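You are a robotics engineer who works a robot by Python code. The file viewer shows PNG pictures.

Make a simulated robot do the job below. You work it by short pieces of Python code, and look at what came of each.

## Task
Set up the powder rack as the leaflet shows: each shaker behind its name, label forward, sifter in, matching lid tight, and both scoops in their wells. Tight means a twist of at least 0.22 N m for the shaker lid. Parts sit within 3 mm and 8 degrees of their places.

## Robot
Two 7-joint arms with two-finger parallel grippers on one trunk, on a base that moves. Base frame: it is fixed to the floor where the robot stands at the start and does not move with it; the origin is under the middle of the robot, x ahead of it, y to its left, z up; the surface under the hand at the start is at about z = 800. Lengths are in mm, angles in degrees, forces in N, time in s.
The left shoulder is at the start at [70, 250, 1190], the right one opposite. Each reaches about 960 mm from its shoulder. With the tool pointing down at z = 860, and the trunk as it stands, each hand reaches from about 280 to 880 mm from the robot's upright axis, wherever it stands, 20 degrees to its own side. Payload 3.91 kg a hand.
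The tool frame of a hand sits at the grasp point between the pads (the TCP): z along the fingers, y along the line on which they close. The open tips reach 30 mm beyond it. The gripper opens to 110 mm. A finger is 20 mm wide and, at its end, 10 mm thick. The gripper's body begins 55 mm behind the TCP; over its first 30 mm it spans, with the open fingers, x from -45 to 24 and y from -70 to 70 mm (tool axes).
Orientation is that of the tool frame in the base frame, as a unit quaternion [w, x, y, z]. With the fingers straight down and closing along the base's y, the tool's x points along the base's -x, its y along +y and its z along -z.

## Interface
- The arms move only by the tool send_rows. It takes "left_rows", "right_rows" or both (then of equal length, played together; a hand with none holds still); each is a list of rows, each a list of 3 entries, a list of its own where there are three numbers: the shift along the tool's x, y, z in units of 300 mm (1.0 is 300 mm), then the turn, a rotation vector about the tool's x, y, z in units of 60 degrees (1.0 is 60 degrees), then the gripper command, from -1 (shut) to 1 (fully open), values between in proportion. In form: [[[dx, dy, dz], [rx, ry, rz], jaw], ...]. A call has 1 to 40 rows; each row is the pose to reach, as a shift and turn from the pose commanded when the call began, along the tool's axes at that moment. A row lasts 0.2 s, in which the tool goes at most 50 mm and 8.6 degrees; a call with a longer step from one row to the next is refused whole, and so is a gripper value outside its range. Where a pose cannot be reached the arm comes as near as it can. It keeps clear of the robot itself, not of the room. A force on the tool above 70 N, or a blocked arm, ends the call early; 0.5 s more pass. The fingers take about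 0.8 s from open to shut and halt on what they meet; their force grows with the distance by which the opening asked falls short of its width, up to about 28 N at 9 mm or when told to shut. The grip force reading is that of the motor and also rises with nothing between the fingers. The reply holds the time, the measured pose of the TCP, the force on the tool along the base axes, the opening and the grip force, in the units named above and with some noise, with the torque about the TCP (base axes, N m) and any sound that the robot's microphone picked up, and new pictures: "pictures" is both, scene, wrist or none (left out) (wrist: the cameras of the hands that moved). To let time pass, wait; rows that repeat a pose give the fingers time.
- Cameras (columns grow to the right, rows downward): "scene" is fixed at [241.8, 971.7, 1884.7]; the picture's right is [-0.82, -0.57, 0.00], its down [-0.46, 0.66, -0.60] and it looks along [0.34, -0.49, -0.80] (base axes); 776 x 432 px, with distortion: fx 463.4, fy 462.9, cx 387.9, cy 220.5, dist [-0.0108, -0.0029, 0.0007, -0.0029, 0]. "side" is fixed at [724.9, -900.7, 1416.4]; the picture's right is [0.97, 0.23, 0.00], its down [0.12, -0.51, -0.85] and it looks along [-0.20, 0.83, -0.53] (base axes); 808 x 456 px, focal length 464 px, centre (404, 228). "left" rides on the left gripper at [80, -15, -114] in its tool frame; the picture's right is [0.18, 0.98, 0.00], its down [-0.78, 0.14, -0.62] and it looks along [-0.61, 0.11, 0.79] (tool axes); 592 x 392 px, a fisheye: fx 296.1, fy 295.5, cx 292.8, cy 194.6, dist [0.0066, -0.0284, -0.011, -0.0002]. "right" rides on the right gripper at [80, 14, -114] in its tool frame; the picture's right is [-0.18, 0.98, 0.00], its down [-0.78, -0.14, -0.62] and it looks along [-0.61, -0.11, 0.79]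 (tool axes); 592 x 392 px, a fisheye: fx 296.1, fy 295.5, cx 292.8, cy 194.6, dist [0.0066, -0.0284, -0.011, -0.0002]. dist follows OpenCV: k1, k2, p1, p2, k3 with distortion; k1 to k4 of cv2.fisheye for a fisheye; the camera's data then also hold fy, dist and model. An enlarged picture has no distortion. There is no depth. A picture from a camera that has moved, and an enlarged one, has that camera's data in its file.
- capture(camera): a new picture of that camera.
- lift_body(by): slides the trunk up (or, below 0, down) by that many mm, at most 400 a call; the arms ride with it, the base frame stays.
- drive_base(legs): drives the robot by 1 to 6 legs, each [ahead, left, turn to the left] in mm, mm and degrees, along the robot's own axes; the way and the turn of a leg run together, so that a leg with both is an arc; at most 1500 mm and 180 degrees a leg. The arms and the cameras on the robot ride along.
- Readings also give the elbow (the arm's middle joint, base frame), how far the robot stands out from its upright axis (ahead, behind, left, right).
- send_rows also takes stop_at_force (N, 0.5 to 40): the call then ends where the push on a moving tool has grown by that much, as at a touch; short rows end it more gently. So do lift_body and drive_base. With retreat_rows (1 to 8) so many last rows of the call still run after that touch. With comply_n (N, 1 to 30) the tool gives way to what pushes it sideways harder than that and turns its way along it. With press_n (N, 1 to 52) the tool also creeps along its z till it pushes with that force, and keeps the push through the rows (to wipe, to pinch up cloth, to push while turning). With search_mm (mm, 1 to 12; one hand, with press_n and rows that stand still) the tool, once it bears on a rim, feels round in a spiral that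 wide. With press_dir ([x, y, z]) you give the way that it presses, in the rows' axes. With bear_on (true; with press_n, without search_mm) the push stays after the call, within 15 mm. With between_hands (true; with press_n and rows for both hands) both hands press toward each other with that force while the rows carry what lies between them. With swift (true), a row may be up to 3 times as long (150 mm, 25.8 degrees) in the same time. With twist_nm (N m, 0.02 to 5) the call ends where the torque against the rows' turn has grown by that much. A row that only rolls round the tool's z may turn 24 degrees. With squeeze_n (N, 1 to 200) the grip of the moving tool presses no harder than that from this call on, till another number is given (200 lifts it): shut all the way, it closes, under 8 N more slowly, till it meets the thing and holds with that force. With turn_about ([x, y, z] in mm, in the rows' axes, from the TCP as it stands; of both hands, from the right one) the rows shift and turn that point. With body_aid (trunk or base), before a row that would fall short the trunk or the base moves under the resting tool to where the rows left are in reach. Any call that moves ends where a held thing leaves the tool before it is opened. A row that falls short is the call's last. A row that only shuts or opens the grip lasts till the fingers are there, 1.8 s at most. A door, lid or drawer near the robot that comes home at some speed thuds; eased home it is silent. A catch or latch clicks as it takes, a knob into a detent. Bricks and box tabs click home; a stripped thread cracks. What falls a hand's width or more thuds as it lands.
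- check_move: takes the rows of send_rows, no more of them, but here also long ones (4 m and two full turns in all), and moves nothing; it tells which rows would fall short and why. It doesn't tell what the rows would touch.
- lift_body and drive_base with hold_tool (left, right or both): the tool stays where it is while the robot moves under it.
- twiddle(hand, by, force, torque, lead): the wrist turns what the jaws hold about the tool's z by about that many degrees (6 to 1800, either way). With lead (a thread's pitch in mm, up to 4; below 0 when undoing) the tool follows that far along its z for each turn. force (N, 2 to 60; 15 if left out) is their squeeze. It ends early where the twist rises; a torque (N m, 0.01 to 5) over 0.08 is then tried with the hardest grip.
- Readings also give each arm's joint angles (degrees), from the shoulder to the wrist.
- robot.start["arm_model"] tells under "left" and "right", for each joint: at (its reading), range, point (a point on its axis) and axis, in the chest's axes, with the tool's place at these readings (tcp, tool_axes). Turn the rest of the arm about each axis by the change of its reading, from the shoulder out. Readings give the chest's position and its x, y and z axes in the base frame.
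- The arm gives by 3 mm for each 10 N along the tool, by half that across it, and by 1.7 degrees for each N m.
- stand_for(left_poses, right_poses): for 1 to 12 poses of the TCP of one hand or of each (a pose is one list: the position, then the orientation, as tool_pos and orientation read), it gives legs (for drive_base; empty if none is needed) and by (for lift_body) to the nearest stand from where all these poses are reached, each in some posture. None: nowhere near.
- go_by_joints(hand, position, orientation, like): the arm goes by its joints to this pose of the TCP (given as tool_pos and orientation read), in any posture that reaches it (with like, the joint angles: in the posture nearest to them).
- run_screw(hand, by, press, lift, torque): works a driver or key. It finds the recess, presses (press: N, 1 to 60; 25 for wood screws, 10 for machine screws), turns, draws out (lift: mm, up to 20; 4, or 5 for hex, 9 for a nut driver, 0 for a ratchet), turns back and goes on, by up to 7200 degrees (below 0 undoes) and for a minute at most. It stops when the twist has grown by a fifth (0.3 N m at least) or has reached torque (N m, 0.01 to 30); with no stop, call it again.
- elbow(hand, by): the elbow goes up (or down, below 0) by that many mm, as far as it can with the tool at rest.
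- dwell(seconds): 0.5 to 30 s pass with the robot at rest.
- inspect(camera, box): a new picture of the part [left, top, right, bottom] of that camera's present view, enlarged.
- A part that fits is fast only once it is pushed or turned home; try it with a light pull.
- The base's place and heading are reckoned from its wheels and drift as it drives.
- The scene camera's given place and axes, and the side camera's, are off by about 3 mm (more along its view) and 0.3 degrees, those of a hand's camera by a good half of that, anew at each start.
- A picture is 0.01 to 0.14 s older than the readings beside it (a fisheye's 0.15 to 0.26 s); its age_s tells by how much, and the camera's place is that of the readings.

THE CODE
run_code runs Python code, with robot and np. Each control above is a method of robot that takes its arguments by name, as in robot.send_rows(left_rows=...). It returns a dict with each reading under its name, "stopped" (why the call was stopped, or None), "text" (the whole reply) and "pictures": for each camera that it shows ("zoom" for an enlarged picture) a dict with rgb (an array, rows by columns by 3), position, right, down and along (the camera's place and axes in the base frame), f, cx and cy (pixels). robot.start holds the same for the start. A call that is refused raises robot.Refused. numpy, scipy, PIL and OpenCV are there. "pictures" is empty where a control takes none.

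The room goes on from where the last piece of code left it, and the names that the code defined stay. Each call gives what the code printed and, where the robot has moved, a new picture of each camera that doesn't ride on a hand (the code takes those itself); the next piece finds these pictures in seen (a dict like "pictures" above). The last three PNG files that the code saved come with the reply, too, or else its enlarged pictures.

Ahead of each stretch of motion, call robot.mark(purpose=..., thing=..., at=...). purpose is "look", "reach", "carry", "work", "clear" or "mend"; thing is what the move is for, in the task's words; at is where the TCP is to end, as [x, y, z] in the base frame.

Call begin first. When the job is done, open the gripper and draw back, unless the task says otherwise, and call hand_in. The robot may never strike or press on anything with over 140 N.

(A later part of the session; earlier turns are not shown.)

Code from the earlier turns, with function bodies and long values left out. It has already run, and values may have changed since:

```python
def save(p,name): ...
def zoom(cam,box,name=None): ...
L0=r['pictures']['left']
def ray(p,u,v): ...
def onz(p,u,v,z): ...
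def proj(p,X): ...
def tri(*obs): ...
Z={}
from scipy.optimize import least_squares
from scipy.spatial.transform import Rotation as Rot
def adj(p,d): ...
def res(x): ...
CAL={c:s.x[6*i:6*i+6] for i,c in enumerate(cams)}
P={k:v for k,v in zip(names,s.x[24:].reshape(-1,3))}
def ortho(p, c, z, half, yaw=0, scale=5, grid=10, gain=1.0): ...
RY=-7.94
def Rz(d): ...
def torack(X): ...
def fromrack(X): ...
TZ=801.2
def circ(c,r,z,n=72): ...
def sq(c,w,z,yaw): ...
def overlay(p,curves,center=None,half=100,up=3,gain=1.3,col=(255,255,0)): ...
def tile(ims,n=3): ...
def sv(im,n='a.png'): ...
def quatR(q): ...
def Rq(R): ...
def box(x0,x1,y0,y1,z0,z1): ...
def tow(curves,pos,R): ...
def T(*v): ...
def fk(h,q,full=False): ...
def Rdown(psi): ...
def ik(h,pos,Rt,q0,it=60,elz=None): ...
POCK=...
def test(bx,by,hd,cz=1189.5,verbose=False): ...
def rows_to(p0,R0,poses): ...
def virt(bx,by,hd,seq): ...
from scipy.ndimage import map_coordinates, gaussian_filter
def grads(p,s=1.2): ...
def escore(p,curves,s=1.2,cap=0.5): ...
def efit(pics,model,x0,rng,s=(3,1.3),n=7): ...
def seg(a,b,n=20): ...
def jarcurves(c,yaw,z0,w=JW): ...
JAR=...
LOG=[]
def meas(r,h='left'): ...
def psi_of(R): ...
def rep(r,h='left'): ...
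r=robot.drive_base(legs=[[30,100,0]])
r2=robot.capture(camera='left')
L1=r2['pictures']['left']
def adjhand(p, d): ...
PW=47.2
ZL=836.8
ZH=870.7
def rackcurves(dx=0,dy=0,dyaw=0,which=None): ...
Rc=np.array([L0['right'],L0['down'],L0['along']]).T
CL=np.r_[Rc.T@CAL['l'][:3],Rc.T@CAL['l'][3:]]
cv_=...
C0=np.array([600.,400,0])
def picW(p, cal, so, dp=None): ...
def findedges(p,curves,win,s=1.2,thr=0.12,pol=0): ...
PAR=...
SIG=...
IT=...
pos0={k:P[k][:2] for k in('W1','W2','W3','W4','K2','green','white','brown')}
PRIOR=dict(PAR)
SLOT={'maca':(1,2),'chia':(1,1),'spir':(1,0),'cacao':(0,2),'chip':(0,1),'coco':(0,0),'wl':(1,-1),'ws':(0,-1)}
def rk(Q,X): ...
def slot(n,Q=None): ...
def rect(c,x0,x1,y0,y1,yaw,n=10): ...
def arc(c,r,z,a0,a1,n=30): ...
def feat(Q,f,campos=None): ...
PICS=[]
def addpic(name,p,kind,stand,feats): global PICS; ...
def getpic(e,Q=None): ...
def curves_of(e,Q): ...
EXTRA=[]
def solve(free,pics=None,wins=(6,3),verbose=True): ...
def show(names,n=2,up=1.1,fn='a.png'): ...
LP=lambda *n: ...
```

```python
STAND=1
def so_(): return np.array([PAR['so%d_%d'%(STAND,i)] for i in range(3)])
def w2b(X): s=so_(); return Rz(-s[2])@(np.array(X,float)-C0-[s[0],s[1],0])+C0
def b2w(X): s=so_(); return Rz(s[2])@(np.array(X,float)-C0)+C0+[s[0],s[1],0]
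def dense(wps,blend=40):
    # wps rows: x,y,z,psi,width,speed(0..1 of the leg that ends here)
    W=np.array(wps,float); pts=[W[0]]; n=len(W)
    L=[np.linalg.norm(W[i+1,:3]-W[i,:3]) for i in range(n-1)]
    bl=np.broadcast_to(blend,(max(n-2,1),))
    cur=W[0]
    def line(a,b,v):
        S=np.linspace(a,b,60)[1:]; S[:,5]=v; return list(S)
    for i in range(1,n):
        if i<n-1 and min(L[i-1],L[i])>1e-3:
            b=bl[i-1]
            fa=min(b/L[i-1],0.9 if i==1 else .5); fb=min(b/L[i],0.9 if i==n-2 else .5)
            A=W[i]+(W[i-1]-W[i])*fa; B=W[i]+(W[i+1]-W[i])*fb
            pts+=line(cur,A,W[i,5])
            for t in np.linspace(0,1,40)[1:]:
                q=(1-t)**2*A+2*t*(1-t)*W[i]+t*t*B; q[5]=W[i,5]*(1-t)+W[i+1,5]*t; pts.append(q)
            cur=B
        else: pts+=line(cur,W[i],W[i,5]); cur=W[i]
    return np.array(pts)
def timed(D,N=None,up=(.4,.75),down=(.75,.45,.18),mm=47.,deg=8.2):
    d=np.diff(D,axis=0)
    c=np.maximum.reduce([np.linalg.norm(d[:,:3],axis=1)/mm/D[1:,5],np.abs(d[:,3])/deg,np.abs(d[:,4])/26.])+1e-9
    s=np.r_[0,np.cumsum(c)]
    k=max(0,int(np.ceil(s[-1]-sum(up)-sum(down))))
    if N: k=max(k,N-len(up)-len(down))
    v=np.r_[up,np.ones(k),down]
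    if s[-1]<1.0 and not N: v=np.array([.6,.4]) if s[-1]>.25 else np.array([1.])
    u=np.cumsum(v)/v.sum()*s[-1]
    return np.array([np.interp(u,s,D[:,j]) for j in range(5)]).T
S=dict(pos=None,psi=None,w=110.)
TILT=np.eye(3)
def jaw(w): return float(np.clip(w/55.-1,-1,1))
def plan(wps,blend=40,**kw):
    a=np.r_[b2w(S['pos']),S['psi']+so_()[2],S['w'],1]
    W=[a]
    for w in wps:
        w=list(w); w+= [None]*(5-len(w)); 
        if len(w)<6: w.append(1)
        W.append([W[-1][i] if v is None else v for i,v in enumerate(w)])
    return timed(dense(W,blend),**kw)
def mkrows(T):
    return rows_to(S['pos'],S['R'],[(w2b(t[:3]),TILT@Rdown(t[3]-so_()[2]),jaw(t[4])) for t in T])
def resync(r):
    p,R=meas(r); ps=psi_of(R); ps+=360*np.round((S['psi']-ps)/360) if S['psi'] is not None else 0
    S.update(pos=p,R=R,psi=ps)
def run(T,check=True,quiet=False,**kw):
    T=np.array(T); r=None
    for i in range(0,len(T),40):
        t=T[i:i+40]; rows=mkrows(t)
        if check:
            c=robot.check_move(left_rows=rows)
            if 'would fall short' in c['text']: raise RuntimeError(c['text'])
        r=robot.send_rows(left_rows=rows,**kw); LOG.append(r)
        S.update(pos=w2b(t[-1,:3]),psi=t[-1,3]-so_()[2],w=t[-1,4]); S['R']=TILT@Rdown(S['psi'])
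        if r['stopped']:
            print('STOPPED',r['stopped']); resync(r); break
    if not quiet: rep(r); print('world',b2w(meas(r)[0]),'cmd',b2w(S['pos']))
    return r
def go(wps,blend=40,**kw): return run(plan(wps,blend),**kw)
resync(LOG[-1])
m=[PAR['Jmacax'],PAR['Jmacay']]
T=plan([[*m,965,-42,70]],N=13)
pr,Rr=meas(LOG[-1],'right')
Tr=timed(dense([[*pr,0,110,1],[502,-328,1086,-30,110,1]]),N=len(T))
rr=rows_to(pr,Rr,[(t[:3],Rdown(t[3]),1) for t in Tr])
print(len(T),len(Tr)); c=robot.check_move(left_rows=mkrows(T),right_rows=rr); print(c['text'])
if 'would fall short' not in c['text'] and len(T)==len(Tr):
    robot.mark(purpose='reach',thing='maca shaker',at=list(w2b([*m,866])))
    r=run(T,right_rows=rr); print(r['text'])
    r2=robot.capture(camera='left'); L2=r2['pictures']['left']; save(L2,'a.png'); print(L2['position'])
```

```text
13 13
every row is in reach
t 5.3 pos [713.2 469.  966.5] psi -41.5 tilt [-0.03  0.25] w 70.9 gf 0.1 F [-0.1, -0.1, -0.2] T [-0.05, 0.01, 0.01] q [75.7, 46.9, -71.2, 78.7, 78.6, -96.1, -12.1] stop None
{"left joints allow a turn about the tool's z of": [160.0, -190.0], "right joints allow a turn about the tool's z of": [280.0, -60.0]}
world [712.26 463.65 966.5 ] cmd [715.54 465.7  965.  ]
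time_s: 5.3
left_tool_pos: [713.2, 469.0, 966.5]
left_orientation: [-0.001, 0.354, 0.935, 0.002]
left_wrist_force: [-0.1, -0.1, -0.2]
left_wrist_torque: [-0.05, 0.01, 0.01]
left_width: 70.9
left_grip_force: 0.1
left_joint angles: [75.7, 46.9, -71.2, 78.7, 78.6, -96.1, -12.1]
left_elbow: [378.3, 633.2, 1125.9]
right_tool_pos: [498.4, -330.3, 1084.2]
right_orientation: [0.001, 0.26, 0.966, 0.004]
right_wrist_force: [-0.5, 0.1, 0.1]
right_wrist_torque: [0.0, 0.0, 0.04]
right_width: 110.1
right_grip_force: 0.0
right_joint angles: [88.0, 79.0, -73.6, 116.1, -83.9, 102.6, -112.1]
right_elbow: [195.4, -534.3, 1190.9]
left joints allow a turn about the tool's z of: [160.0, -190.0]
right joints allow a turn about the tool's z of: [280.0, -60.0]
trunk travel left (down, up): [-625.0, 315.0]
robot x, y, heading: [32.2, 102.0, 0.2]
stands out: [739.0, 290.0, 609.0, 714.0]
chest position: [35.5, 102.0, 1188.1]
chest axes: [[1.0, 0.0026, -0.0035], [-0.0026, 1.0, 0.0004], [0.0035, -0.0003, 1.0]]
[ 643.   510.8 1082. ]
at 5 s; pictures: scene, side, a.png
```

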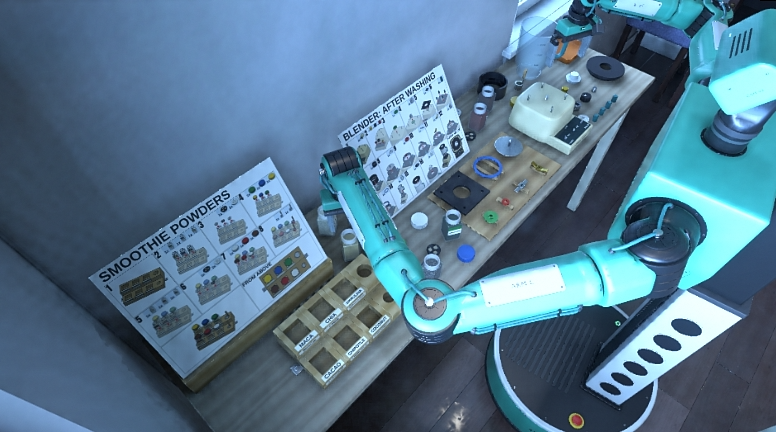

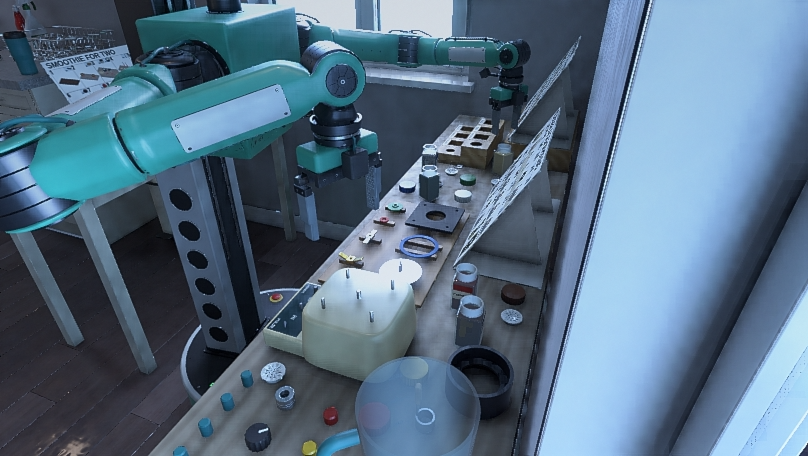

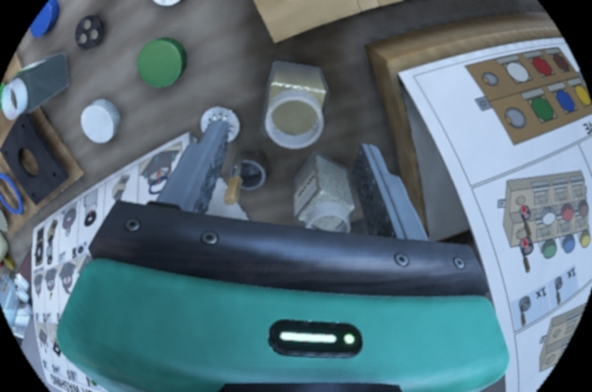

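```python
Z['n1']=zoom('left',[235,45,365,175]); Z['n2']=zoom('left',[20,0,200,160])
def newgrp(g,sp=0.4,sr=0.05):
    for i in range(6):
        k='n%s_%d'%(g,i); PAR[k]=0.; PRIOR[k]=0.; SIG[k]=sp if i<3 else sr
def setgrp(g,names,**kw):
    newgrp(g,**kw)
    for e in PICS:
        if e['name'] in names: e['grp']=g
addpic('n1',Z['n1'],'l',1,['Jmaca']); addpic('n2',Z['n2'],'l',1,['green','white','K1'])
setgrp('m',['m1','m2','m3','m4'],sp=2,sr=.15); setgrp('n',['n1','n2']); setgrp('l',['l1','l2','l4','l5'])
show(['n1','n2'])
def camtool(r,p):
    pos,R=meas(r); Rc=np.array([p['right'],p['down'],p['along']]).T
    return R.T@(p['position']-pos), np.degrees(Rot.from_matrix(R.T@Rc).as_rotvec())
print(camtool(robot.start,L0),camtool(LOG[0],L1),camtool(LOG[1],L2))
```

```text
(array([  80.63,  -13.66, -113.58]), array([-31.64, -26.47,  76.39])) (array([  81.98,  -13.43, -114.08]), array([-31.6 , -26.22,  76.63])) (array([  80.66,  -14.82, -115.28]), array([-31.36, -26.5 ,  76.58]))
at 5 s; pictures: a.png
```

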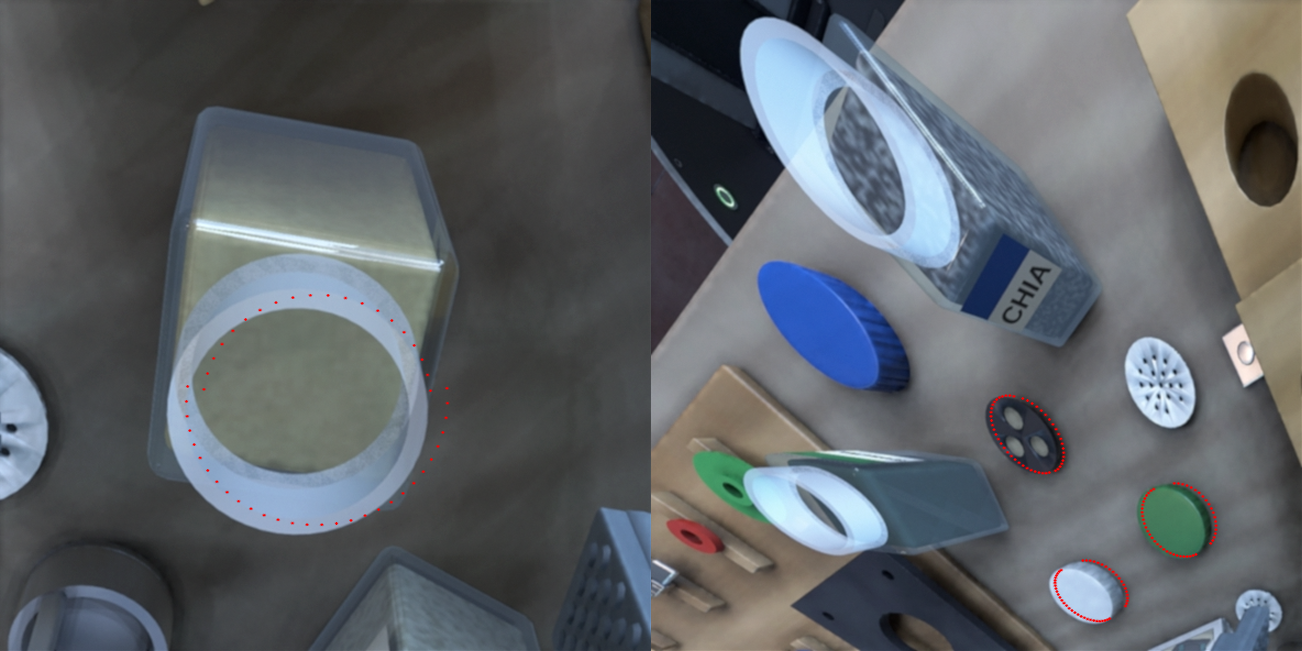

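```python
E=lambda n:[e for e in PICS if e['name']==n][0]
X=onz(getpic(E('n1')),271,375,892.5); print(X)
PAR['nn_0']=PAR['Jmacax']-X[0]; PAR['nn_1']=PAR['Jmacay']-X[1]
for e in PICS:
    if e['name']=='n2': e['feats']=['green','white','K1','W1','blue','wl']
allfree=lambda: [k for k in PAR if k not in('px0','py0') and not k.startswith(('so2','cr')) and not (k[:-1] in IT and not any(k[:-1] in e['feats'] for e in PICS))]
import time; t0=time.time()
solve(allfree(),wins=(5,3)); print(time.time()-t0)
show(['n1','n2'])
```

```text
[714.65 462.97 892.5 ]
{'rx': 497.79, 'ry': 504.27, 'ryaw': -8.01, 'zL': 836.97, 'zH': 870.82, 'pw': 47.27, 'px1': 125.37, 'pp': 75.78, 'wy': 32.04, 'wl': 19.48, 'ws': 15.03, 'lw': 60.05, 'l0': -39.29, 'l1': -26.17, 'zS': 811.71, 'rS': 19.87, 'zC': 819.09, 'rC': 23.55, 'zJ': 893.07, 'rJ': 19.95, 'rJi': 17.11, 'W1x': 563.2, 'W1y': 427.56, 'W2x': 708.2, 'W2y': 382.47, 'greenx': 620.14, 'greeny': 375.51, 'whitex': 618.98, 'whitey': 267.65, 'K1x': 532.89, 'K1y': 329.47, 'bluex': 453.75, 'bluey': 288.55, 'Jspirx': 524.4, 'Jspiry': 254.16, 'Jchiax': 496.32, 'Jchiay': 408.36, 'Jmacax': 715.33, 'Jmacay': 465.4, 'Jcocox': 818.1, 'Jcocoy': 438.64, 'cl0': -0.6, 'cs0': -3.73, 'cd0': -1.43, 'cl1': -0.5, 'cs1': 0.56, 'cd1': 2.34, 'cl2': 1.13, 'cs2': -1.16, 'cd2': 1.14, 'cl3': -0.03, 'cs3': 0.05, 'cd3': 0.15, 'cl4': 0.03, 'cs4': 0.11, 'cd4': 0.04, 'cl5': 0.12, 'cs5': -0.01, 'cd5': -0.04, 'so1_0': 0.25, 'so1_1': -2.83, 'so1_2': 0.02, 'nm_0': -0.52, 'nm_1': -2.67, 'nm_2': 1.44, 'nm_3': 0.02, 'nm_4': 0.01, 'nm_5': -0.15, 'nn_0': 0.02, 'nn_1': 0.1, 'nn_2': -0.29, 'nn_3': 0.02, 'nn_4': -0.0, 'nn_5': 0.01, 'nl_0': 0.09, 'nl_1': -0.01, 'nl_2': 0.17, 'nl_3': -0.01, 'nl_4': -0.01, 'nl_5': -0.0}
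{'m1': (0.24, 1.0), 'm2': (0.23, 1.0), 'm3': (0.24, 1.0), 'm4': (0.27, 0.96), 'l1': (0.24, 0.97), 'l2': (0.24, 1.0), 'l4': (0.2, 1.0), 'l5': (0.22, 1.0), 's3': (0.24, 0.99), 's4': (0.24, 0.98), 's5': (0.26, 1.0), 'd3': (0.27, 0.98), 'd1': (0.2, 0.99), 'n1': (0.18, 0.98), 'n2': (0.27, 0.85)}
21.101731777191162
at 5 s; pictures: a.png
```

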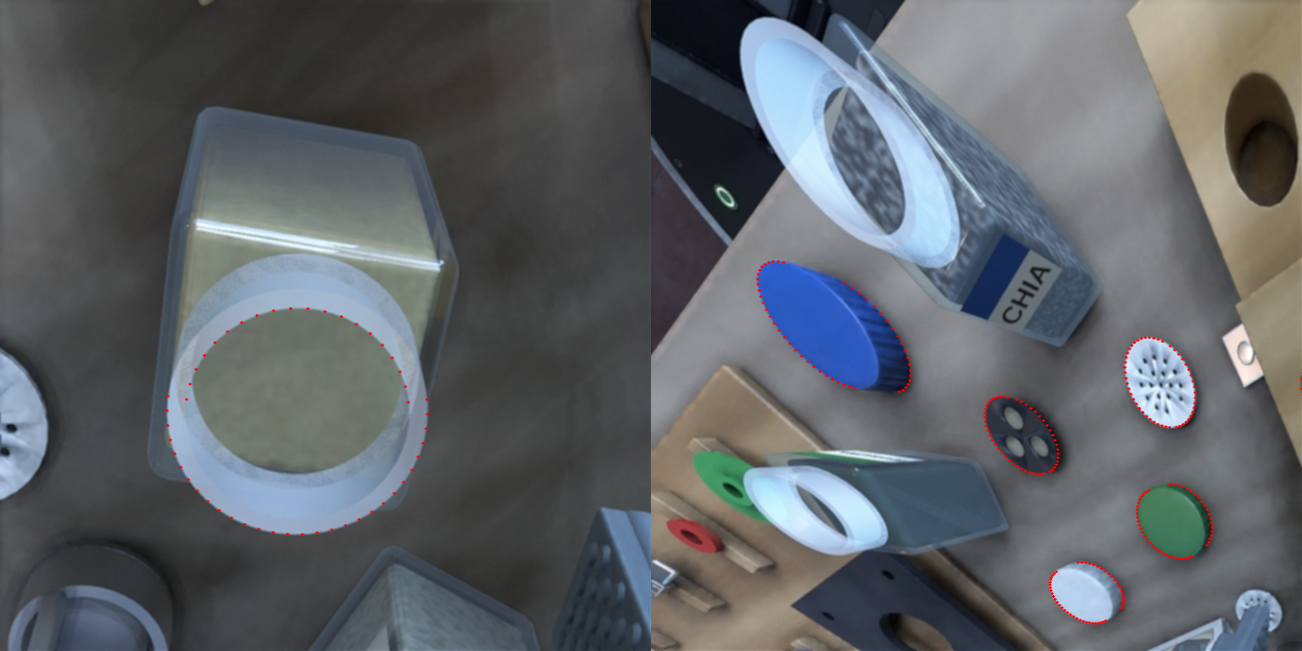

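```python
Z['nf1']=zoom('left',[170,105,260,195]); Z['nf2']=zoom('left',[335,130,425,220])
MT=np.array([80.6,-14.3,-114.2]); MR=Rot.from_rotvec(np.radians([-31.55,-26.4,76.53])).as_matrix()
def toolof(p):
    # tool pose (base) from the picture's given camera pose
    Rc=np.array([p['right'],p['down'],p['along']]).T; U,_,V=np.linalg.svd(Rc); Rc=U@V
    R=Rc@MR.T; return np.array(p['position'])-R@MT,R
def clv(): return np.array([PAR['cl%d'%i] for i in range(6)])
def intool(p):
    # picture with its camera expressed in the tool frame
    q=adjhand(p,clv()); t,R=toolof(p)
    q['position']=R.T@(q['position']-t)
    for k in('right','down','along'): q[k]=R.T@q[k]
    return q
def fing(w,d=(0,0,0)):
    out=[]
    for s in(-1,1):
        out+=[seg([-10,s*w/2,30],[10,s*w/2,30],12)+d,seg([10,s*w/2,30],[10,s*w/2,-10],20)+d,seg([-10,s*w/2,30],[-10,s*w/2,-10],20)+d]
    return out
sv(tile([overlay(intool(Z[k]),fing(w),up=1.1,col=(255,0,0)) for k,w in [('lf1',110),('lf2',110),('nf1',70.9),('nf2',70.9)]],2))
print(toolof(L2), b2w(toolof(L2)[0]))
pw=getpic(E('n1'))
print([np.round(onz(pw,u/1.1,v/1.1,TZ),1) for u,v in [(215,107),(405,140)]],[np.round(onz(pw,u/1.1,v/1.1,TZ+74),1) for u,v in [(200,224),(425,262)]])
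```

```text
(array([712.45, 468.34, 967.47]), array([[-0.75,  0.66, -0.  ],
       [ 0.66,  0.75,  0.  ],
       [ 0.  ,  0.  , -1.  ]])) [712.67 465.55 967.47]
[array([686.2, 464.8, 801.2]), array([711.1, 494. , 801.2])] [array([687.4, 465.1, 875.2]), array([710.4, 491.9, 875.2])]
at 5 s; pictures: a.png
```

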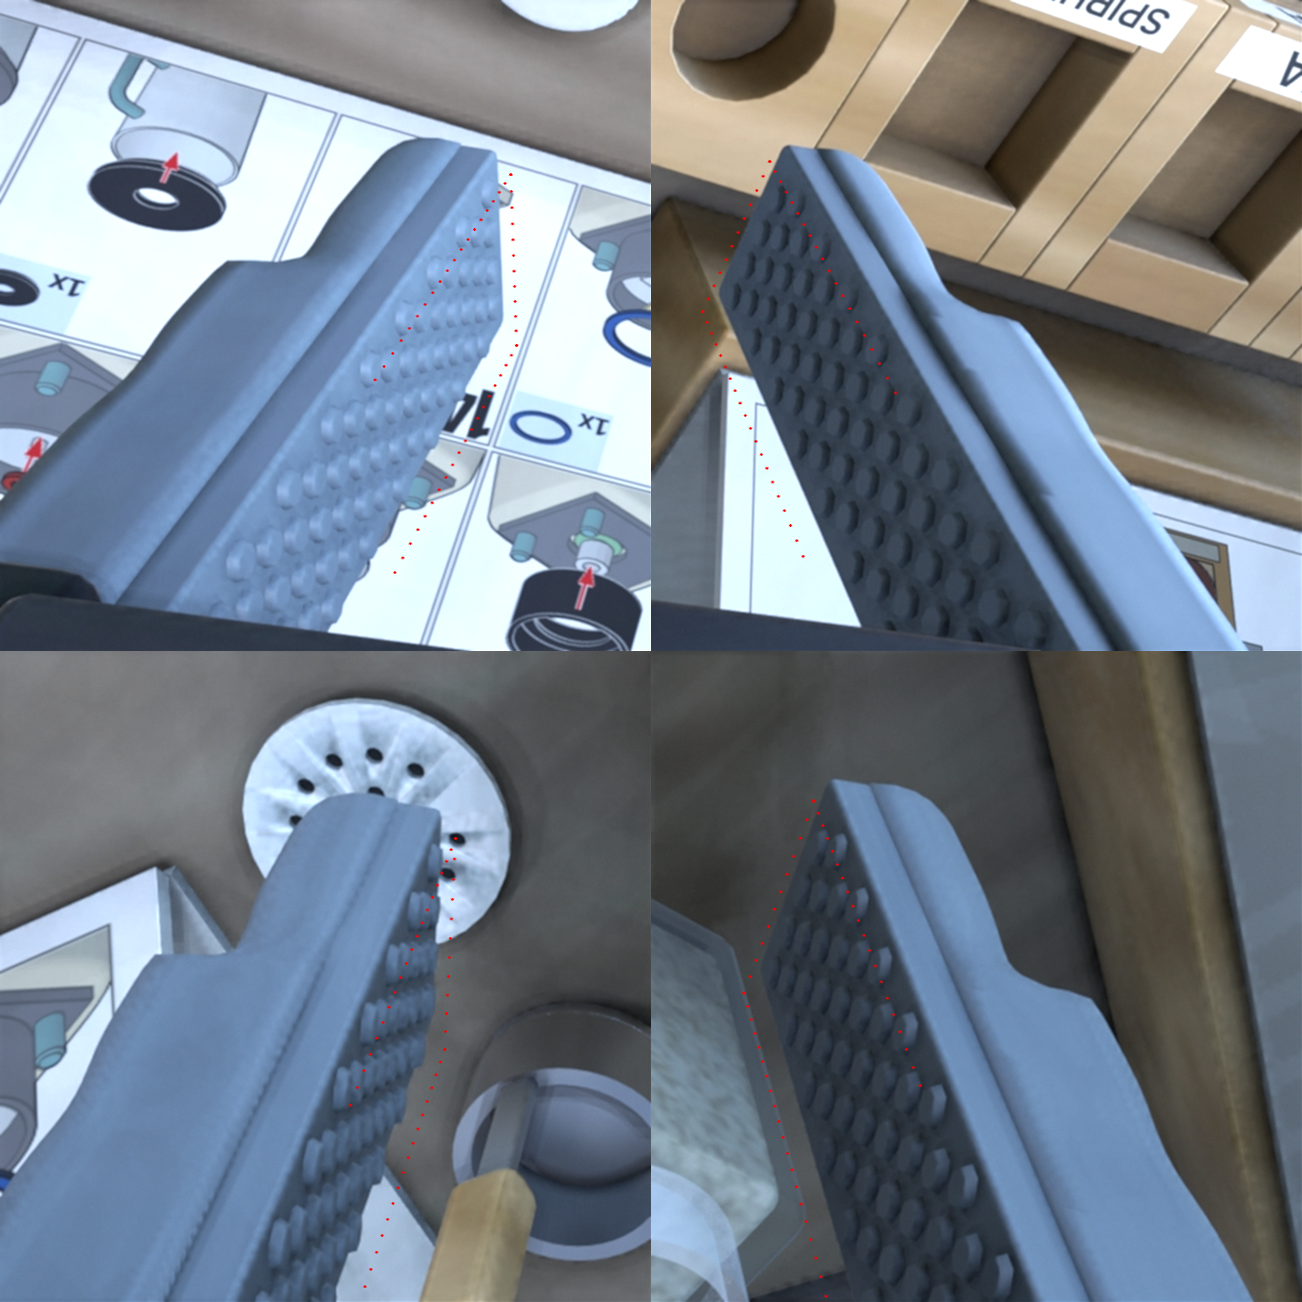

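```python
fo=[('lf1',110,-1,10,497,152),('lf1',110,-1,-10,503,324),('lf2',110,1,10,135,146),('lf2',110,1,-10,69,292),('nf1',70.9,-1,10,441,161),('nf1',70.9,-1,-10,434,352),('nf2',70.9,1,10,182,129),('nf2',70.9,1,-10,110,317)]
def rf(x):
    return np.concatenate([proj(intool(Z[k]),[xx*x[4]+x[0],s*(w/2+x[3])+x[1],30+x[2]])[0]-np.array([u,v])/1.1 for k,w,s,xx,u,v in fo])
s=least_squares(rf,[0,0,0,0,1]); print(s.x,s.fun)
s=least_squares(lambda x:rf([x[0],x[1],0,x[2],x[3]]),[0,0,0,1]); print(s.x,s.fun)
```

```text
[ 2.98 -0.19 -0.54  0.89  0.94] [-0.02  0.39  0.43 -6.35 -0.48 -0.59  0.42 -2.42  0.54 -0.7  -1.68 10.57
 -1.57  0.17  2.57 -3.09]
[ 2.69 -0.14  1.06  0.94] [ 0.39  0.44  0.81 -6.3  -0.85 -0.67  0.07 -2.49  0.21 -0.77 -1.99 10.51
 -1.28  0.21  2.85 -3.07]
at 5 s; pictures: none, as the robot has not moved
```

```python
def sync(p=None):
    p=p or robot.capture(camera='left')['pictures']['left']
    t,R=toolof(p); ps=psi_of(R); ps+=360*np.round((S['psi']-ps)/360)
    old=S['pos']; S.update(pos=t,R=R,psi=ps)
    print('sync',b2w(t),'psi %.2f'%(ps+so_()[2]),'tilt',np.degrees(R[:2,2]),'diff',t-old)
    return p
def grip(w=0,**kw):
    r=robot.send_rows(left_rows=[[[0,0,0],[0,0,0],jaw(w)]],**kw); LOG.append(r); S['w']=w; rep(r); return r
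sync(L2)
m=[PAR['Jmacax'],PAR['Jmacay']]
robot.mark(purpose='reach',thing='maca shaker',at=list(w2b([*m,867])))
go([[*m,935,-40.5,66],[*m,867,-40.5,60,.7]],blend=15)
p=sync(); 
grip(0)
p=sync(); save(p,'a.png')
Z['o1']=zoom('left',[215,90,385,260],'b.png')
```

```text
sync [712.67 465.55 967.47] psi -41.55 tilt [-0.17  0.16] diff [-4.03 -2.73  2.47]
t 7.0 pos [716.3 468.2 869.1] psi -40.7 tilt [0.04 0.11] w 60.8 gf 0.0 F [-1.0, 0.4, -0.8] T [-0.04, 0.03, 0.01] q [67.7, 44.9, -72.3, 74.7, 74.2, -87.2, -13.1] stop None
{"left joints allow a turn about the tool's z of": [160.0, -190.0]}
world [716.52 465.41 869.1 ] cmd [715.33 465.4  867.  ]
sync [716.55 465.57 866.82] psi -40.65 tilt [0.09 0.27] diff [ 1.23  0.17 -0.18]
t 8.2 pos [716.1 466.9 867.2] psi -40.7 tilt [-0.03  0.25] w 45.6 gf 27.6 F [0.0, 1.0, 1.3] T [0.02, -0.03, 0.04] q [68.4, 44.9, -73.9, 74.5, 74.9, -86.2, -12.9] stop None
{'left_mean force': [-0.05, 0.23, 0.31], 'right_mean force': [-0.04, -0.11, -0.1], "left joints allow a turn about the tool's z of": [160.0, -190.0]}
sync [717.27 464.43 866.48] psi -40.68 tilt [0.06 0.27] diff [ 0.72 -1.13 -0.34]
at 8 s; pictures: scene, side, a.png, b.png
```

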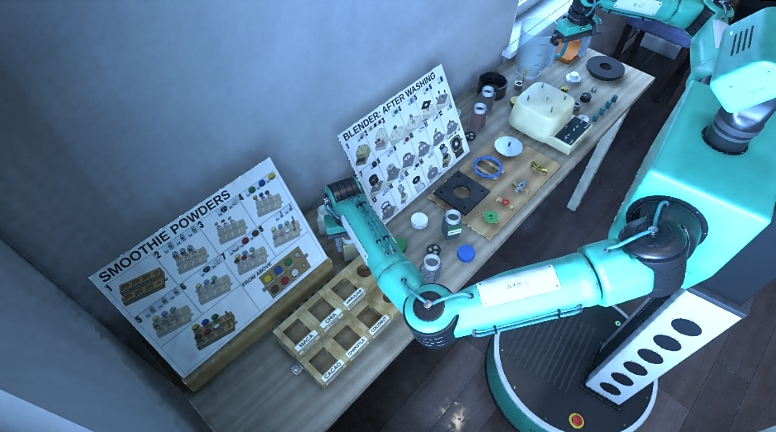

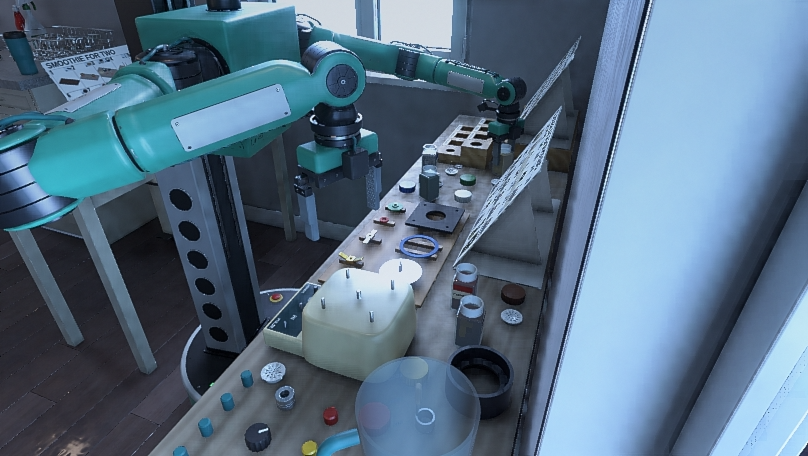

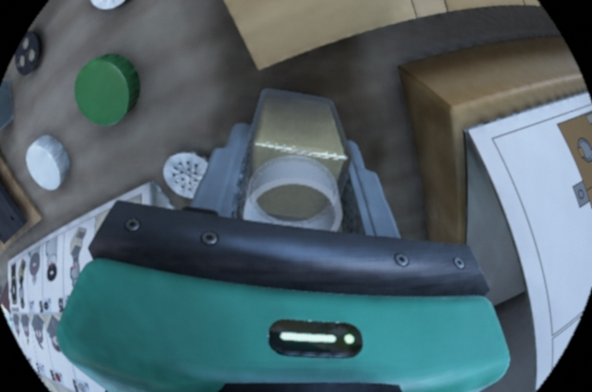

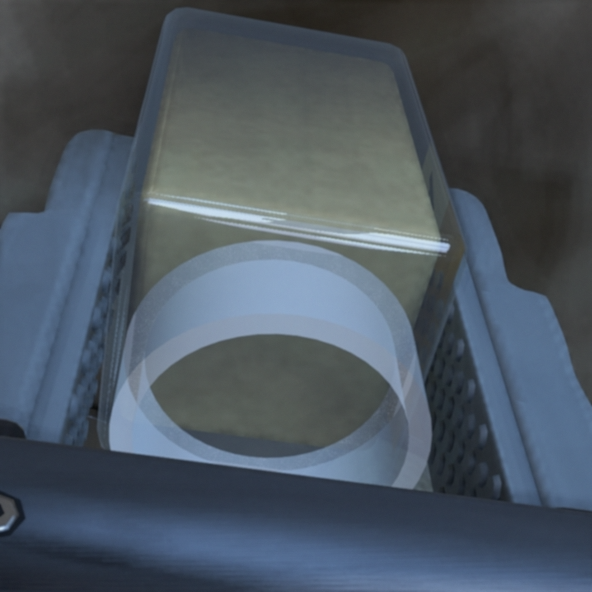

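```python
def fitm(p,model,x0,sig,wins=(10,5,3),pri=None):
    x=np.array(x0,float); sig=np.array(sig,float); pri=np.array(x0 if pri is None else pri,float); grads(p,1.2)
    for win in wins:
        ed=findedges(p,model(x),win)
        ok=np.concatenate([a[0] for a in ed]); tg=np.vstack([a[1] for a in ed]); n=np.vstack([a[2] for a in ed])
        def res(y):
            d=((proj(p,np.vstack(model(y)))-tg)*n).sum(1)[ok]; res.d=d
            return np.r_[(y-pri)/sig,np.sign(d)*np.sqrt(np.log1p((d/1.5)**2))*.7]
        x=least_squares(res,x,x_scale=sig).x; res(x)
    print('fit',x,'med %.2f ok %.2f'%(np.median(np.abs(res.d)),ok.mean()))
    return x
def heldjar(x):
    # x,y,z of rim centre in the tool frame, tilt about y (deg), width
    R=Rot.from_rotvec([0,np.radians(x[3]),0]).as_matrix(); w=x[4]/2
    Cs=[arc([0,0],17.11,0,-70,70,30),arc([0,0],19.95,0,-125,-70,12),arc([0,0],19.95,0,70,125,12),seg([w-.4,-16,91.4],[w-.4,16,91.4],16),
        seg([w-.9,-w+.9,35],[w-.9,-w+.9,85],12),seg([w-.9,w-.9,35],[w-.9,w-.9,85],12)]
    return [C@R.T+x[:3] for C in Cs]
pt=intool(Z['o1'])
print(onz(pt,272,334,-26.5),onz(pt,290,22,65.4))
x=fitm(pt,heldjar,[1.5,0,-26.5,0,44.5],[3,3,.6,1,2])
sv(overlay(pt,heldjar(x),up=1.6,col=(255,0,0)))
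```

```text
[ 18.35  -3.29 -26.5 ] [23.2  -0.53 65.4 ]
fit [  0.86  -0.38 -25.71  -0.38  45.35] med 0.25 ok 0.77
at 8 s; pictures: a.png
```

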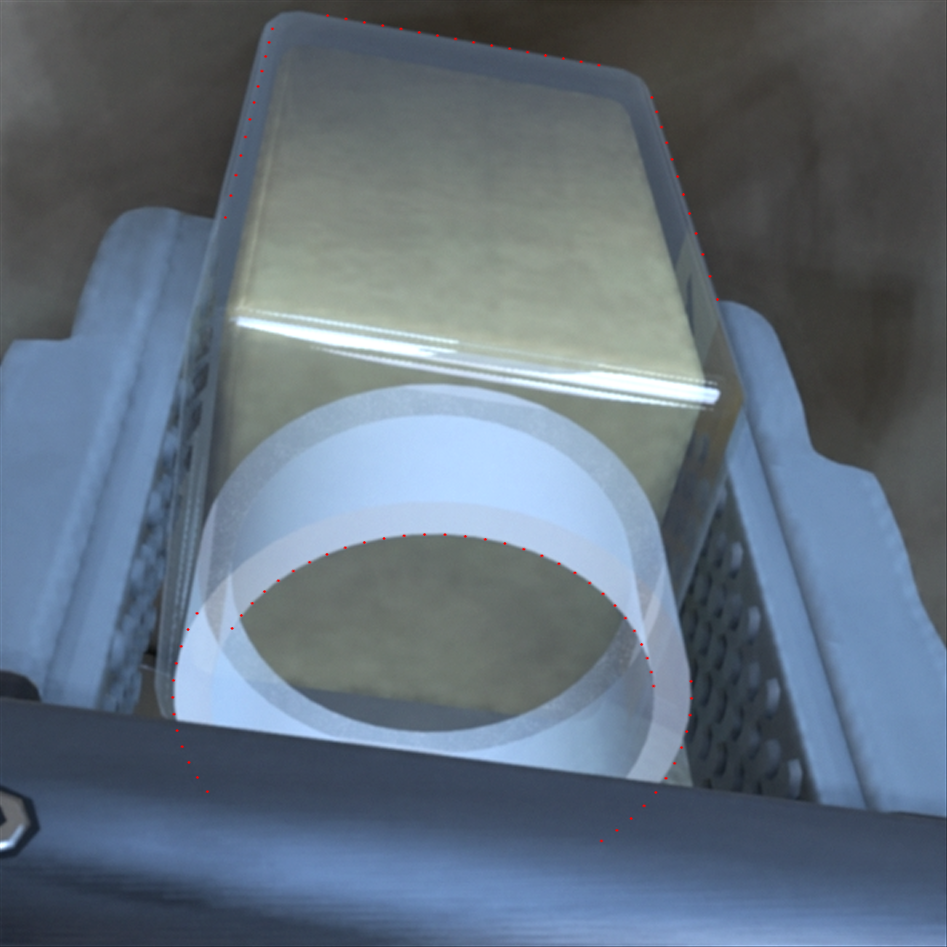

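```python
HELD=np.array([0.6,-0.4,0])
def tcpfor(c,psi,held=None):
    o=Rdown(psi)@(HELD if held is None else held); return [c[0]-o[0],c[1]-o[1]]
ps=PAR['ryaw']+90; c=slot('maca'); t=tcpfor(c,ps)
robot.mark(purpose='carry',thing='maca shaker',at=list(w2b([*t,912])))
go([[716,465,972,-25,0],[665,570,975,25,0],[*t,972,ps,0],[*t,946,ps,0,.5]],blend=[35,50,18])
p=sync(); save(p,'a.png')
Z['p1']=zoom('left',[150,0,450,230],'b.png')
```

```text
t 12.8 pos [655.2 742.6 944.3] psi 81.8 tilt [-0.01 -0.16] w 45.6 gf 27.9 F [-0.6, -0.2, -1.5] T [0.01, 0.04, 0.02] q [67.6, 63.3, -62.1, 62.7, 78.0, -91.9, 78.4] stop None
{"left joints allow a turn about the tool's z of": [250.0, -90.0]}
world [655.33 739.79 944.3 ] cmd [656.92 738.34 946.  ]
sync [655.2  741.66 943.65] psi 81.79 tilt [ 0.05 -0.17] diff [-1.71  3.32 -2.35]
at 13 s; pictures: scene, side, a.png, b.png
```

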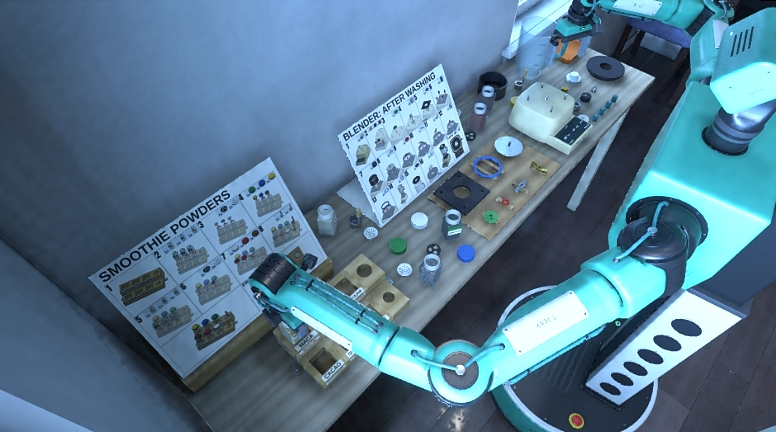

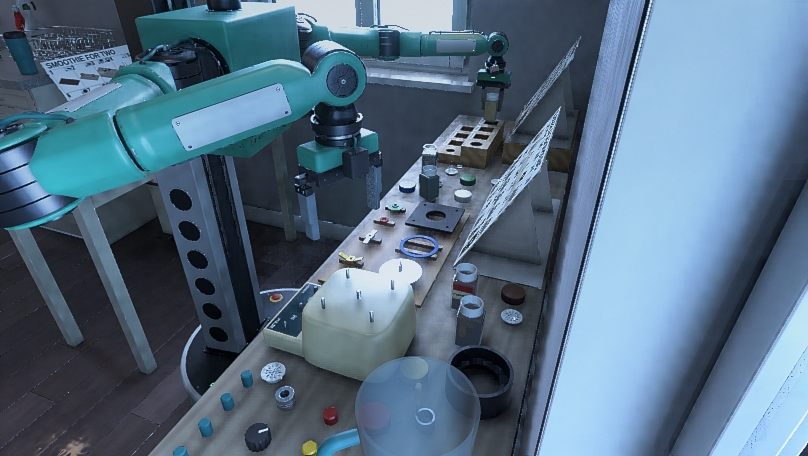

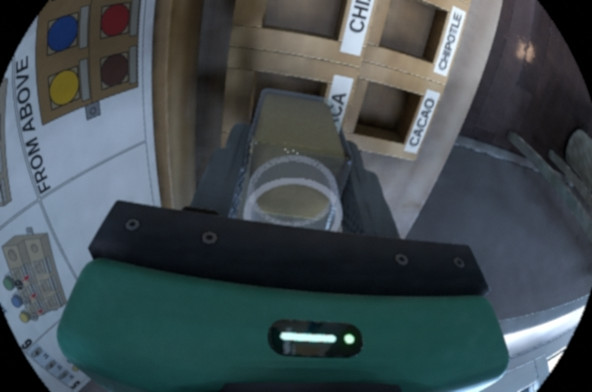

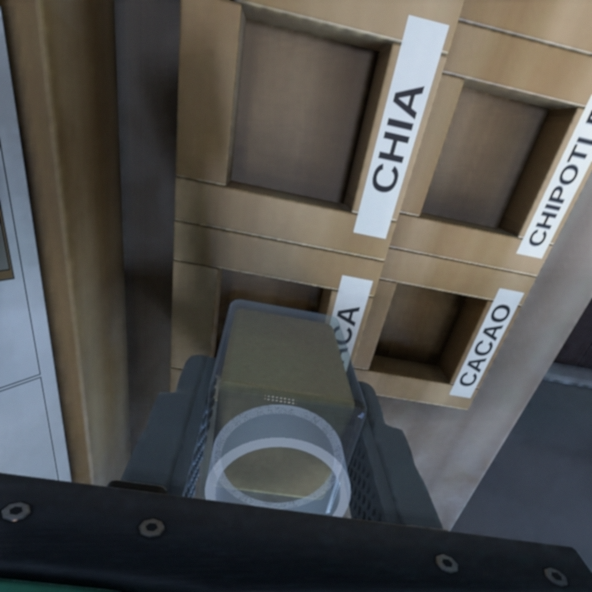

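```python
Z['p2']=zoom('left',[225,60,345,170])
addpic('p1',Z['p1'],'l',1,LP('chia','cacao')+['P_chip'])
setgrp('p',['p1'],sp=.7,sr=.1)
for g in('n','l'):
    for i in range(6): SIG['n%s_%d'%(g,i)]=.7 if i<3 else .1
gfree=lambda g:['n%s_%d'%(g,i) for i in range(6)]
solve(gfree('p'),['p1'],wins=(8,5,3))
solve(allfree(),wins=(3,))
def vtool(name):
    # tool pose in the world as the picture shows it
    e=E(name); q=getpic(e); t=intool(e['p'])
    Rw=np.array([q['right'],q['down'],q['along']]).T@np.array([t['right'],t['down'],t['along']])
    return q['position']-Rw@t['position'],Rw
t,R=vtool('p1'); print(t,psi_of(R),np.degrees(R[:2,2]))
pt=intool(Z['o1']); x=fitm(pt,heldjar,[.8,-.4,-26,0,45.3],[3,3,.6,1,1])
pt2=intool(Z['p1']); x=fitm(pt2,heldjar,x,[1,1,.6,1,.1],wins=(4,3))
print('bottom',t+R@(Rot.from_rotvec([0,np.radians(x[3]),0]).as_matrix()@[0,0,91.4]+x[:3]),'pocket',slot('maca'))
sv(tile([overlay(getpic(E('p1')),curves_of(E('p1'),PAR)+feat(PAR,'P_maca'),up=1.2,col=(255,0,0)),overlay(pt2,heldjar(x),up=1.2,col=(255,0,0))],2))
```

```text
{'np_0': -1.04, 'np_1': 0.05, 'np_2': 0.13, 'np_3': 0.01, 'np_4': 0.06, 'np_5': -0.0}
{'p1': (0.3, 0.36)}
{'rx': 498.21, 'ry': 504.6, 'ryaw': -8.02, 'zL': 836.94, 'zH': 870.77, 'pw': 47.28, 'px1': 125.4, 'pp': 75.77, 'wy': 32.03, 'wl': 19.48, 'ws': 15.03, 'lw': 60.04, 'l0': -39.27, 'l1': -26.16, 'zS': 811.63, 'rS': 19.87, 'zC': 819.01, 'rC': 23.56, 'zJ': 893.02, 'rJ': 19.96, 'rJi': 17.11, 'W1x': 563.62, 'W1y': 427.82, 'W2x': 708.66, 'W2y': 382.67, 'greenx': 620.56, 'greeny': 375.75, 'whitex': 619.38, 'whitey': 267.82, 'K1x': 533.27, 'K1y': 329.66, 'bluex': 454.17, 'bluey': 288.77, 'Jspirx': 524.78, 'Jspiry': 254.33, 'Jchiax': 496.71, 'Jchiay': 408.68, 'Jmacax': 715.78, 'Jmacay': 465.65, 'Jcocox': 818.59, 'Jcocoy': 438.85, 'cl0': -0.09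, 'cs0': -3.44, 'cd0': -1.31, 'cl1': 0.01, 'cs1': 0.74, 'cd1': 2.29, 'cl2': 1.3, 'cs2': -1.08, 'cd2': 1.17, 'cl3': -0.01, 'cs3': 0.06, 'cd3': 0.15, 'cl4': 0.01, 'cs4': 0.1, 'cd4': 0.03, 'cl5': 0.13, 'cs5': -0.02, 'cd5': -0.05, 'so1_0': -0.09, 'so1_1': -2.97, 'so1_2': 0.01, 'nm_0': -0.14, 'nm_1': -2.72, 'nm_2': 1.33, 'nm_3': 0.02, 'nm_4': 0.0, 'nm_5': -0.14, 'nn_0': 0.16, 'nn_1': 0.26, 'nn_2': -0.48, 'nn_3': 0.04, 'nn_4': -0.01, 'nn_5': 0.04, 'nl_0': 0.16, 'nl_1': -0.11, 'nl_2': 0.22, 'nl_3': -0.03, 'nl_4': -0.01, 'nl_5': -0.0, 'np_0': -0.15, 'np_1': 0.06, 'np_2': -0.07, 'np_3': 0.01, 'np_4': 0.0, 'np_5': -0.0}
{'m1': (0.23, 1.0), 'm2': (0.23, 1.0), 'm3': (0.23, 1.0), 'm4': (0.26, 0.97), 'l1': (0.24, 0.97), 'l2': (0.22, 1.0), 'l4': (0.23, 1.0), 'l5': (0.22, 1.0), 's3': (0.24, 0.99), 's4': (0.24, 0.98), 's5': (0.25, 1.0), 'd3': (0.26, 0.98), 'd1': (0.24, 0.99), 'n1': (0.18, 0.98), 'n2': (0.26, 0.85), 'p1': (0.43, 0.36)}
[654.75 741.59 943.59] 81.7862338690565 [ 0.05 -0.17]
fit [  0.33   0.2  -25.62  -0.31  45.35] med 0.21 ok 0.77
fit [  0.41   0.02 -25.72  -0.27  45.35] med 0.33 ok 0.83
bottom [654.79 741.43 877.91] pocket [657.73 737.96 870.77]
at 13 s; pictures: a.png
```

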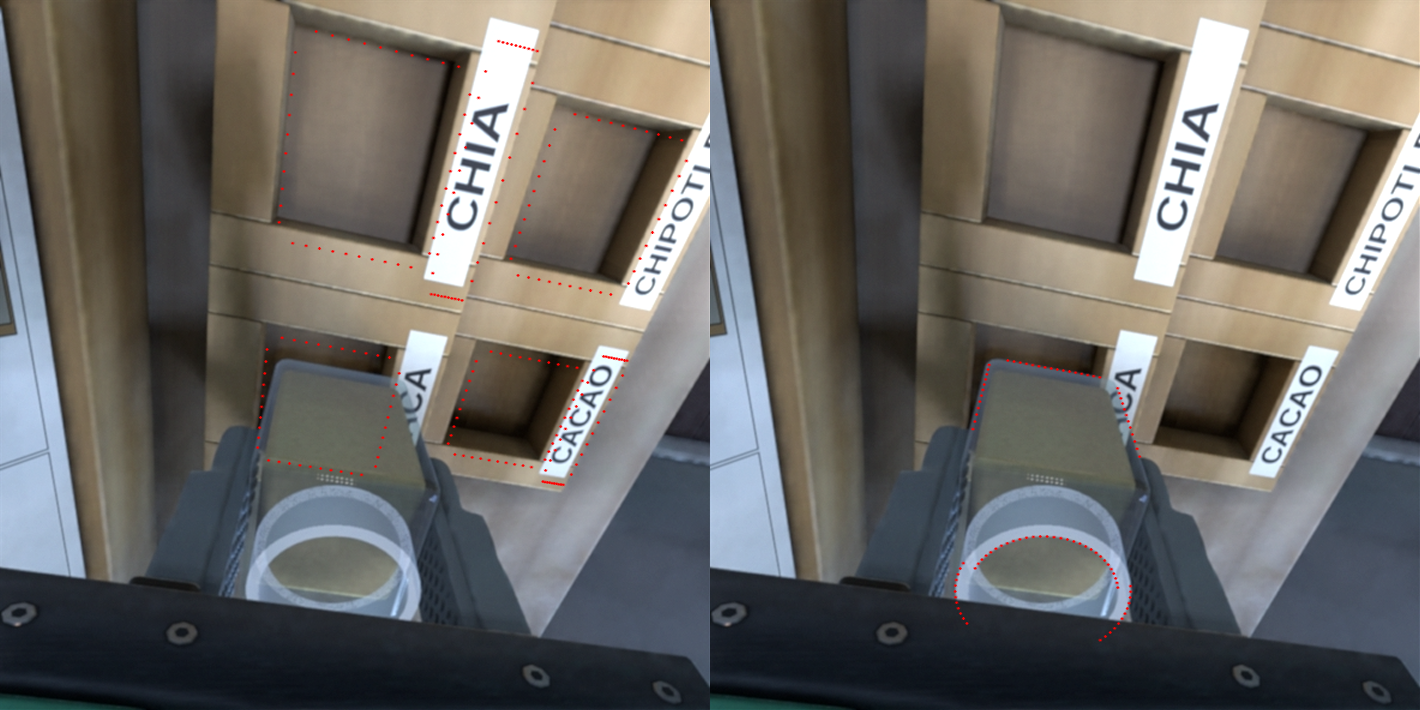

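```python
def coarse(g,names,rng=9,step=1.5):
    es=[E(n) for n in names]; best=None
    x0,y0=PAR['n%s_0'%g],PAR['n%s_1'%g]
    for e in es: grads(e['p'],2.5)
    cur=[(getpic(e),curves_of(e,PAR)) for e in es]
    for dx in np.arange(-rng,rng+.1,step):
        for dy in np.arange(-rng,rng+.1,step):
            sc=np.mean([escore(p,[C-[dx,dy,0] for C in Cs],2.5,cap=.25) for p,Cs in cur])
            if best is None or sc>best[0]: best=(sc,dx,dy)
    PAR['n%s_0'%g]=x0+best[1]; PAR['n%s_1'%g]=y0+best[2]; print('coarse',np.round(best,2))
setgrp('p',['p1'],sp=3,sr=.3)
coarse('p',['p1'])
solve(gfree('p'),['p1'],wins=(6,4,3))
t,R=vtool('p1'); print(t,psi_of(R),np.degrees(R[:2,2]))
print('bottom',t+R@(Rot.from_rotvec([0,np.radians(x[3]),0]).as_matrix()@[0,0,91.4]+x[:3]),'pocket',slot('maca'))
sv(overlay(getpic(E('p1')),curves_of(E('p1'),PAR)+feat(PAR,'P_maca'),up=1.8,col=(255,0,0)))
```

```text
coarse [ 0.88 -1.5   4.5 ]
{'np_0': -1.64, 'np_1': 4.05, 'np_2': -0.05, 'np_3': 0.01, 'np_4': 0.11, 'np_5': 0.04}
{'p1': (0.24, 1.0)}
[652.99 745.59 943.62] 81.82783839274947 [-0.06 -0.16]
bottom [652.91 745.43 877.94] pocket [657.73 737.96 870.77]
at 13 s; pictures: a.png
```

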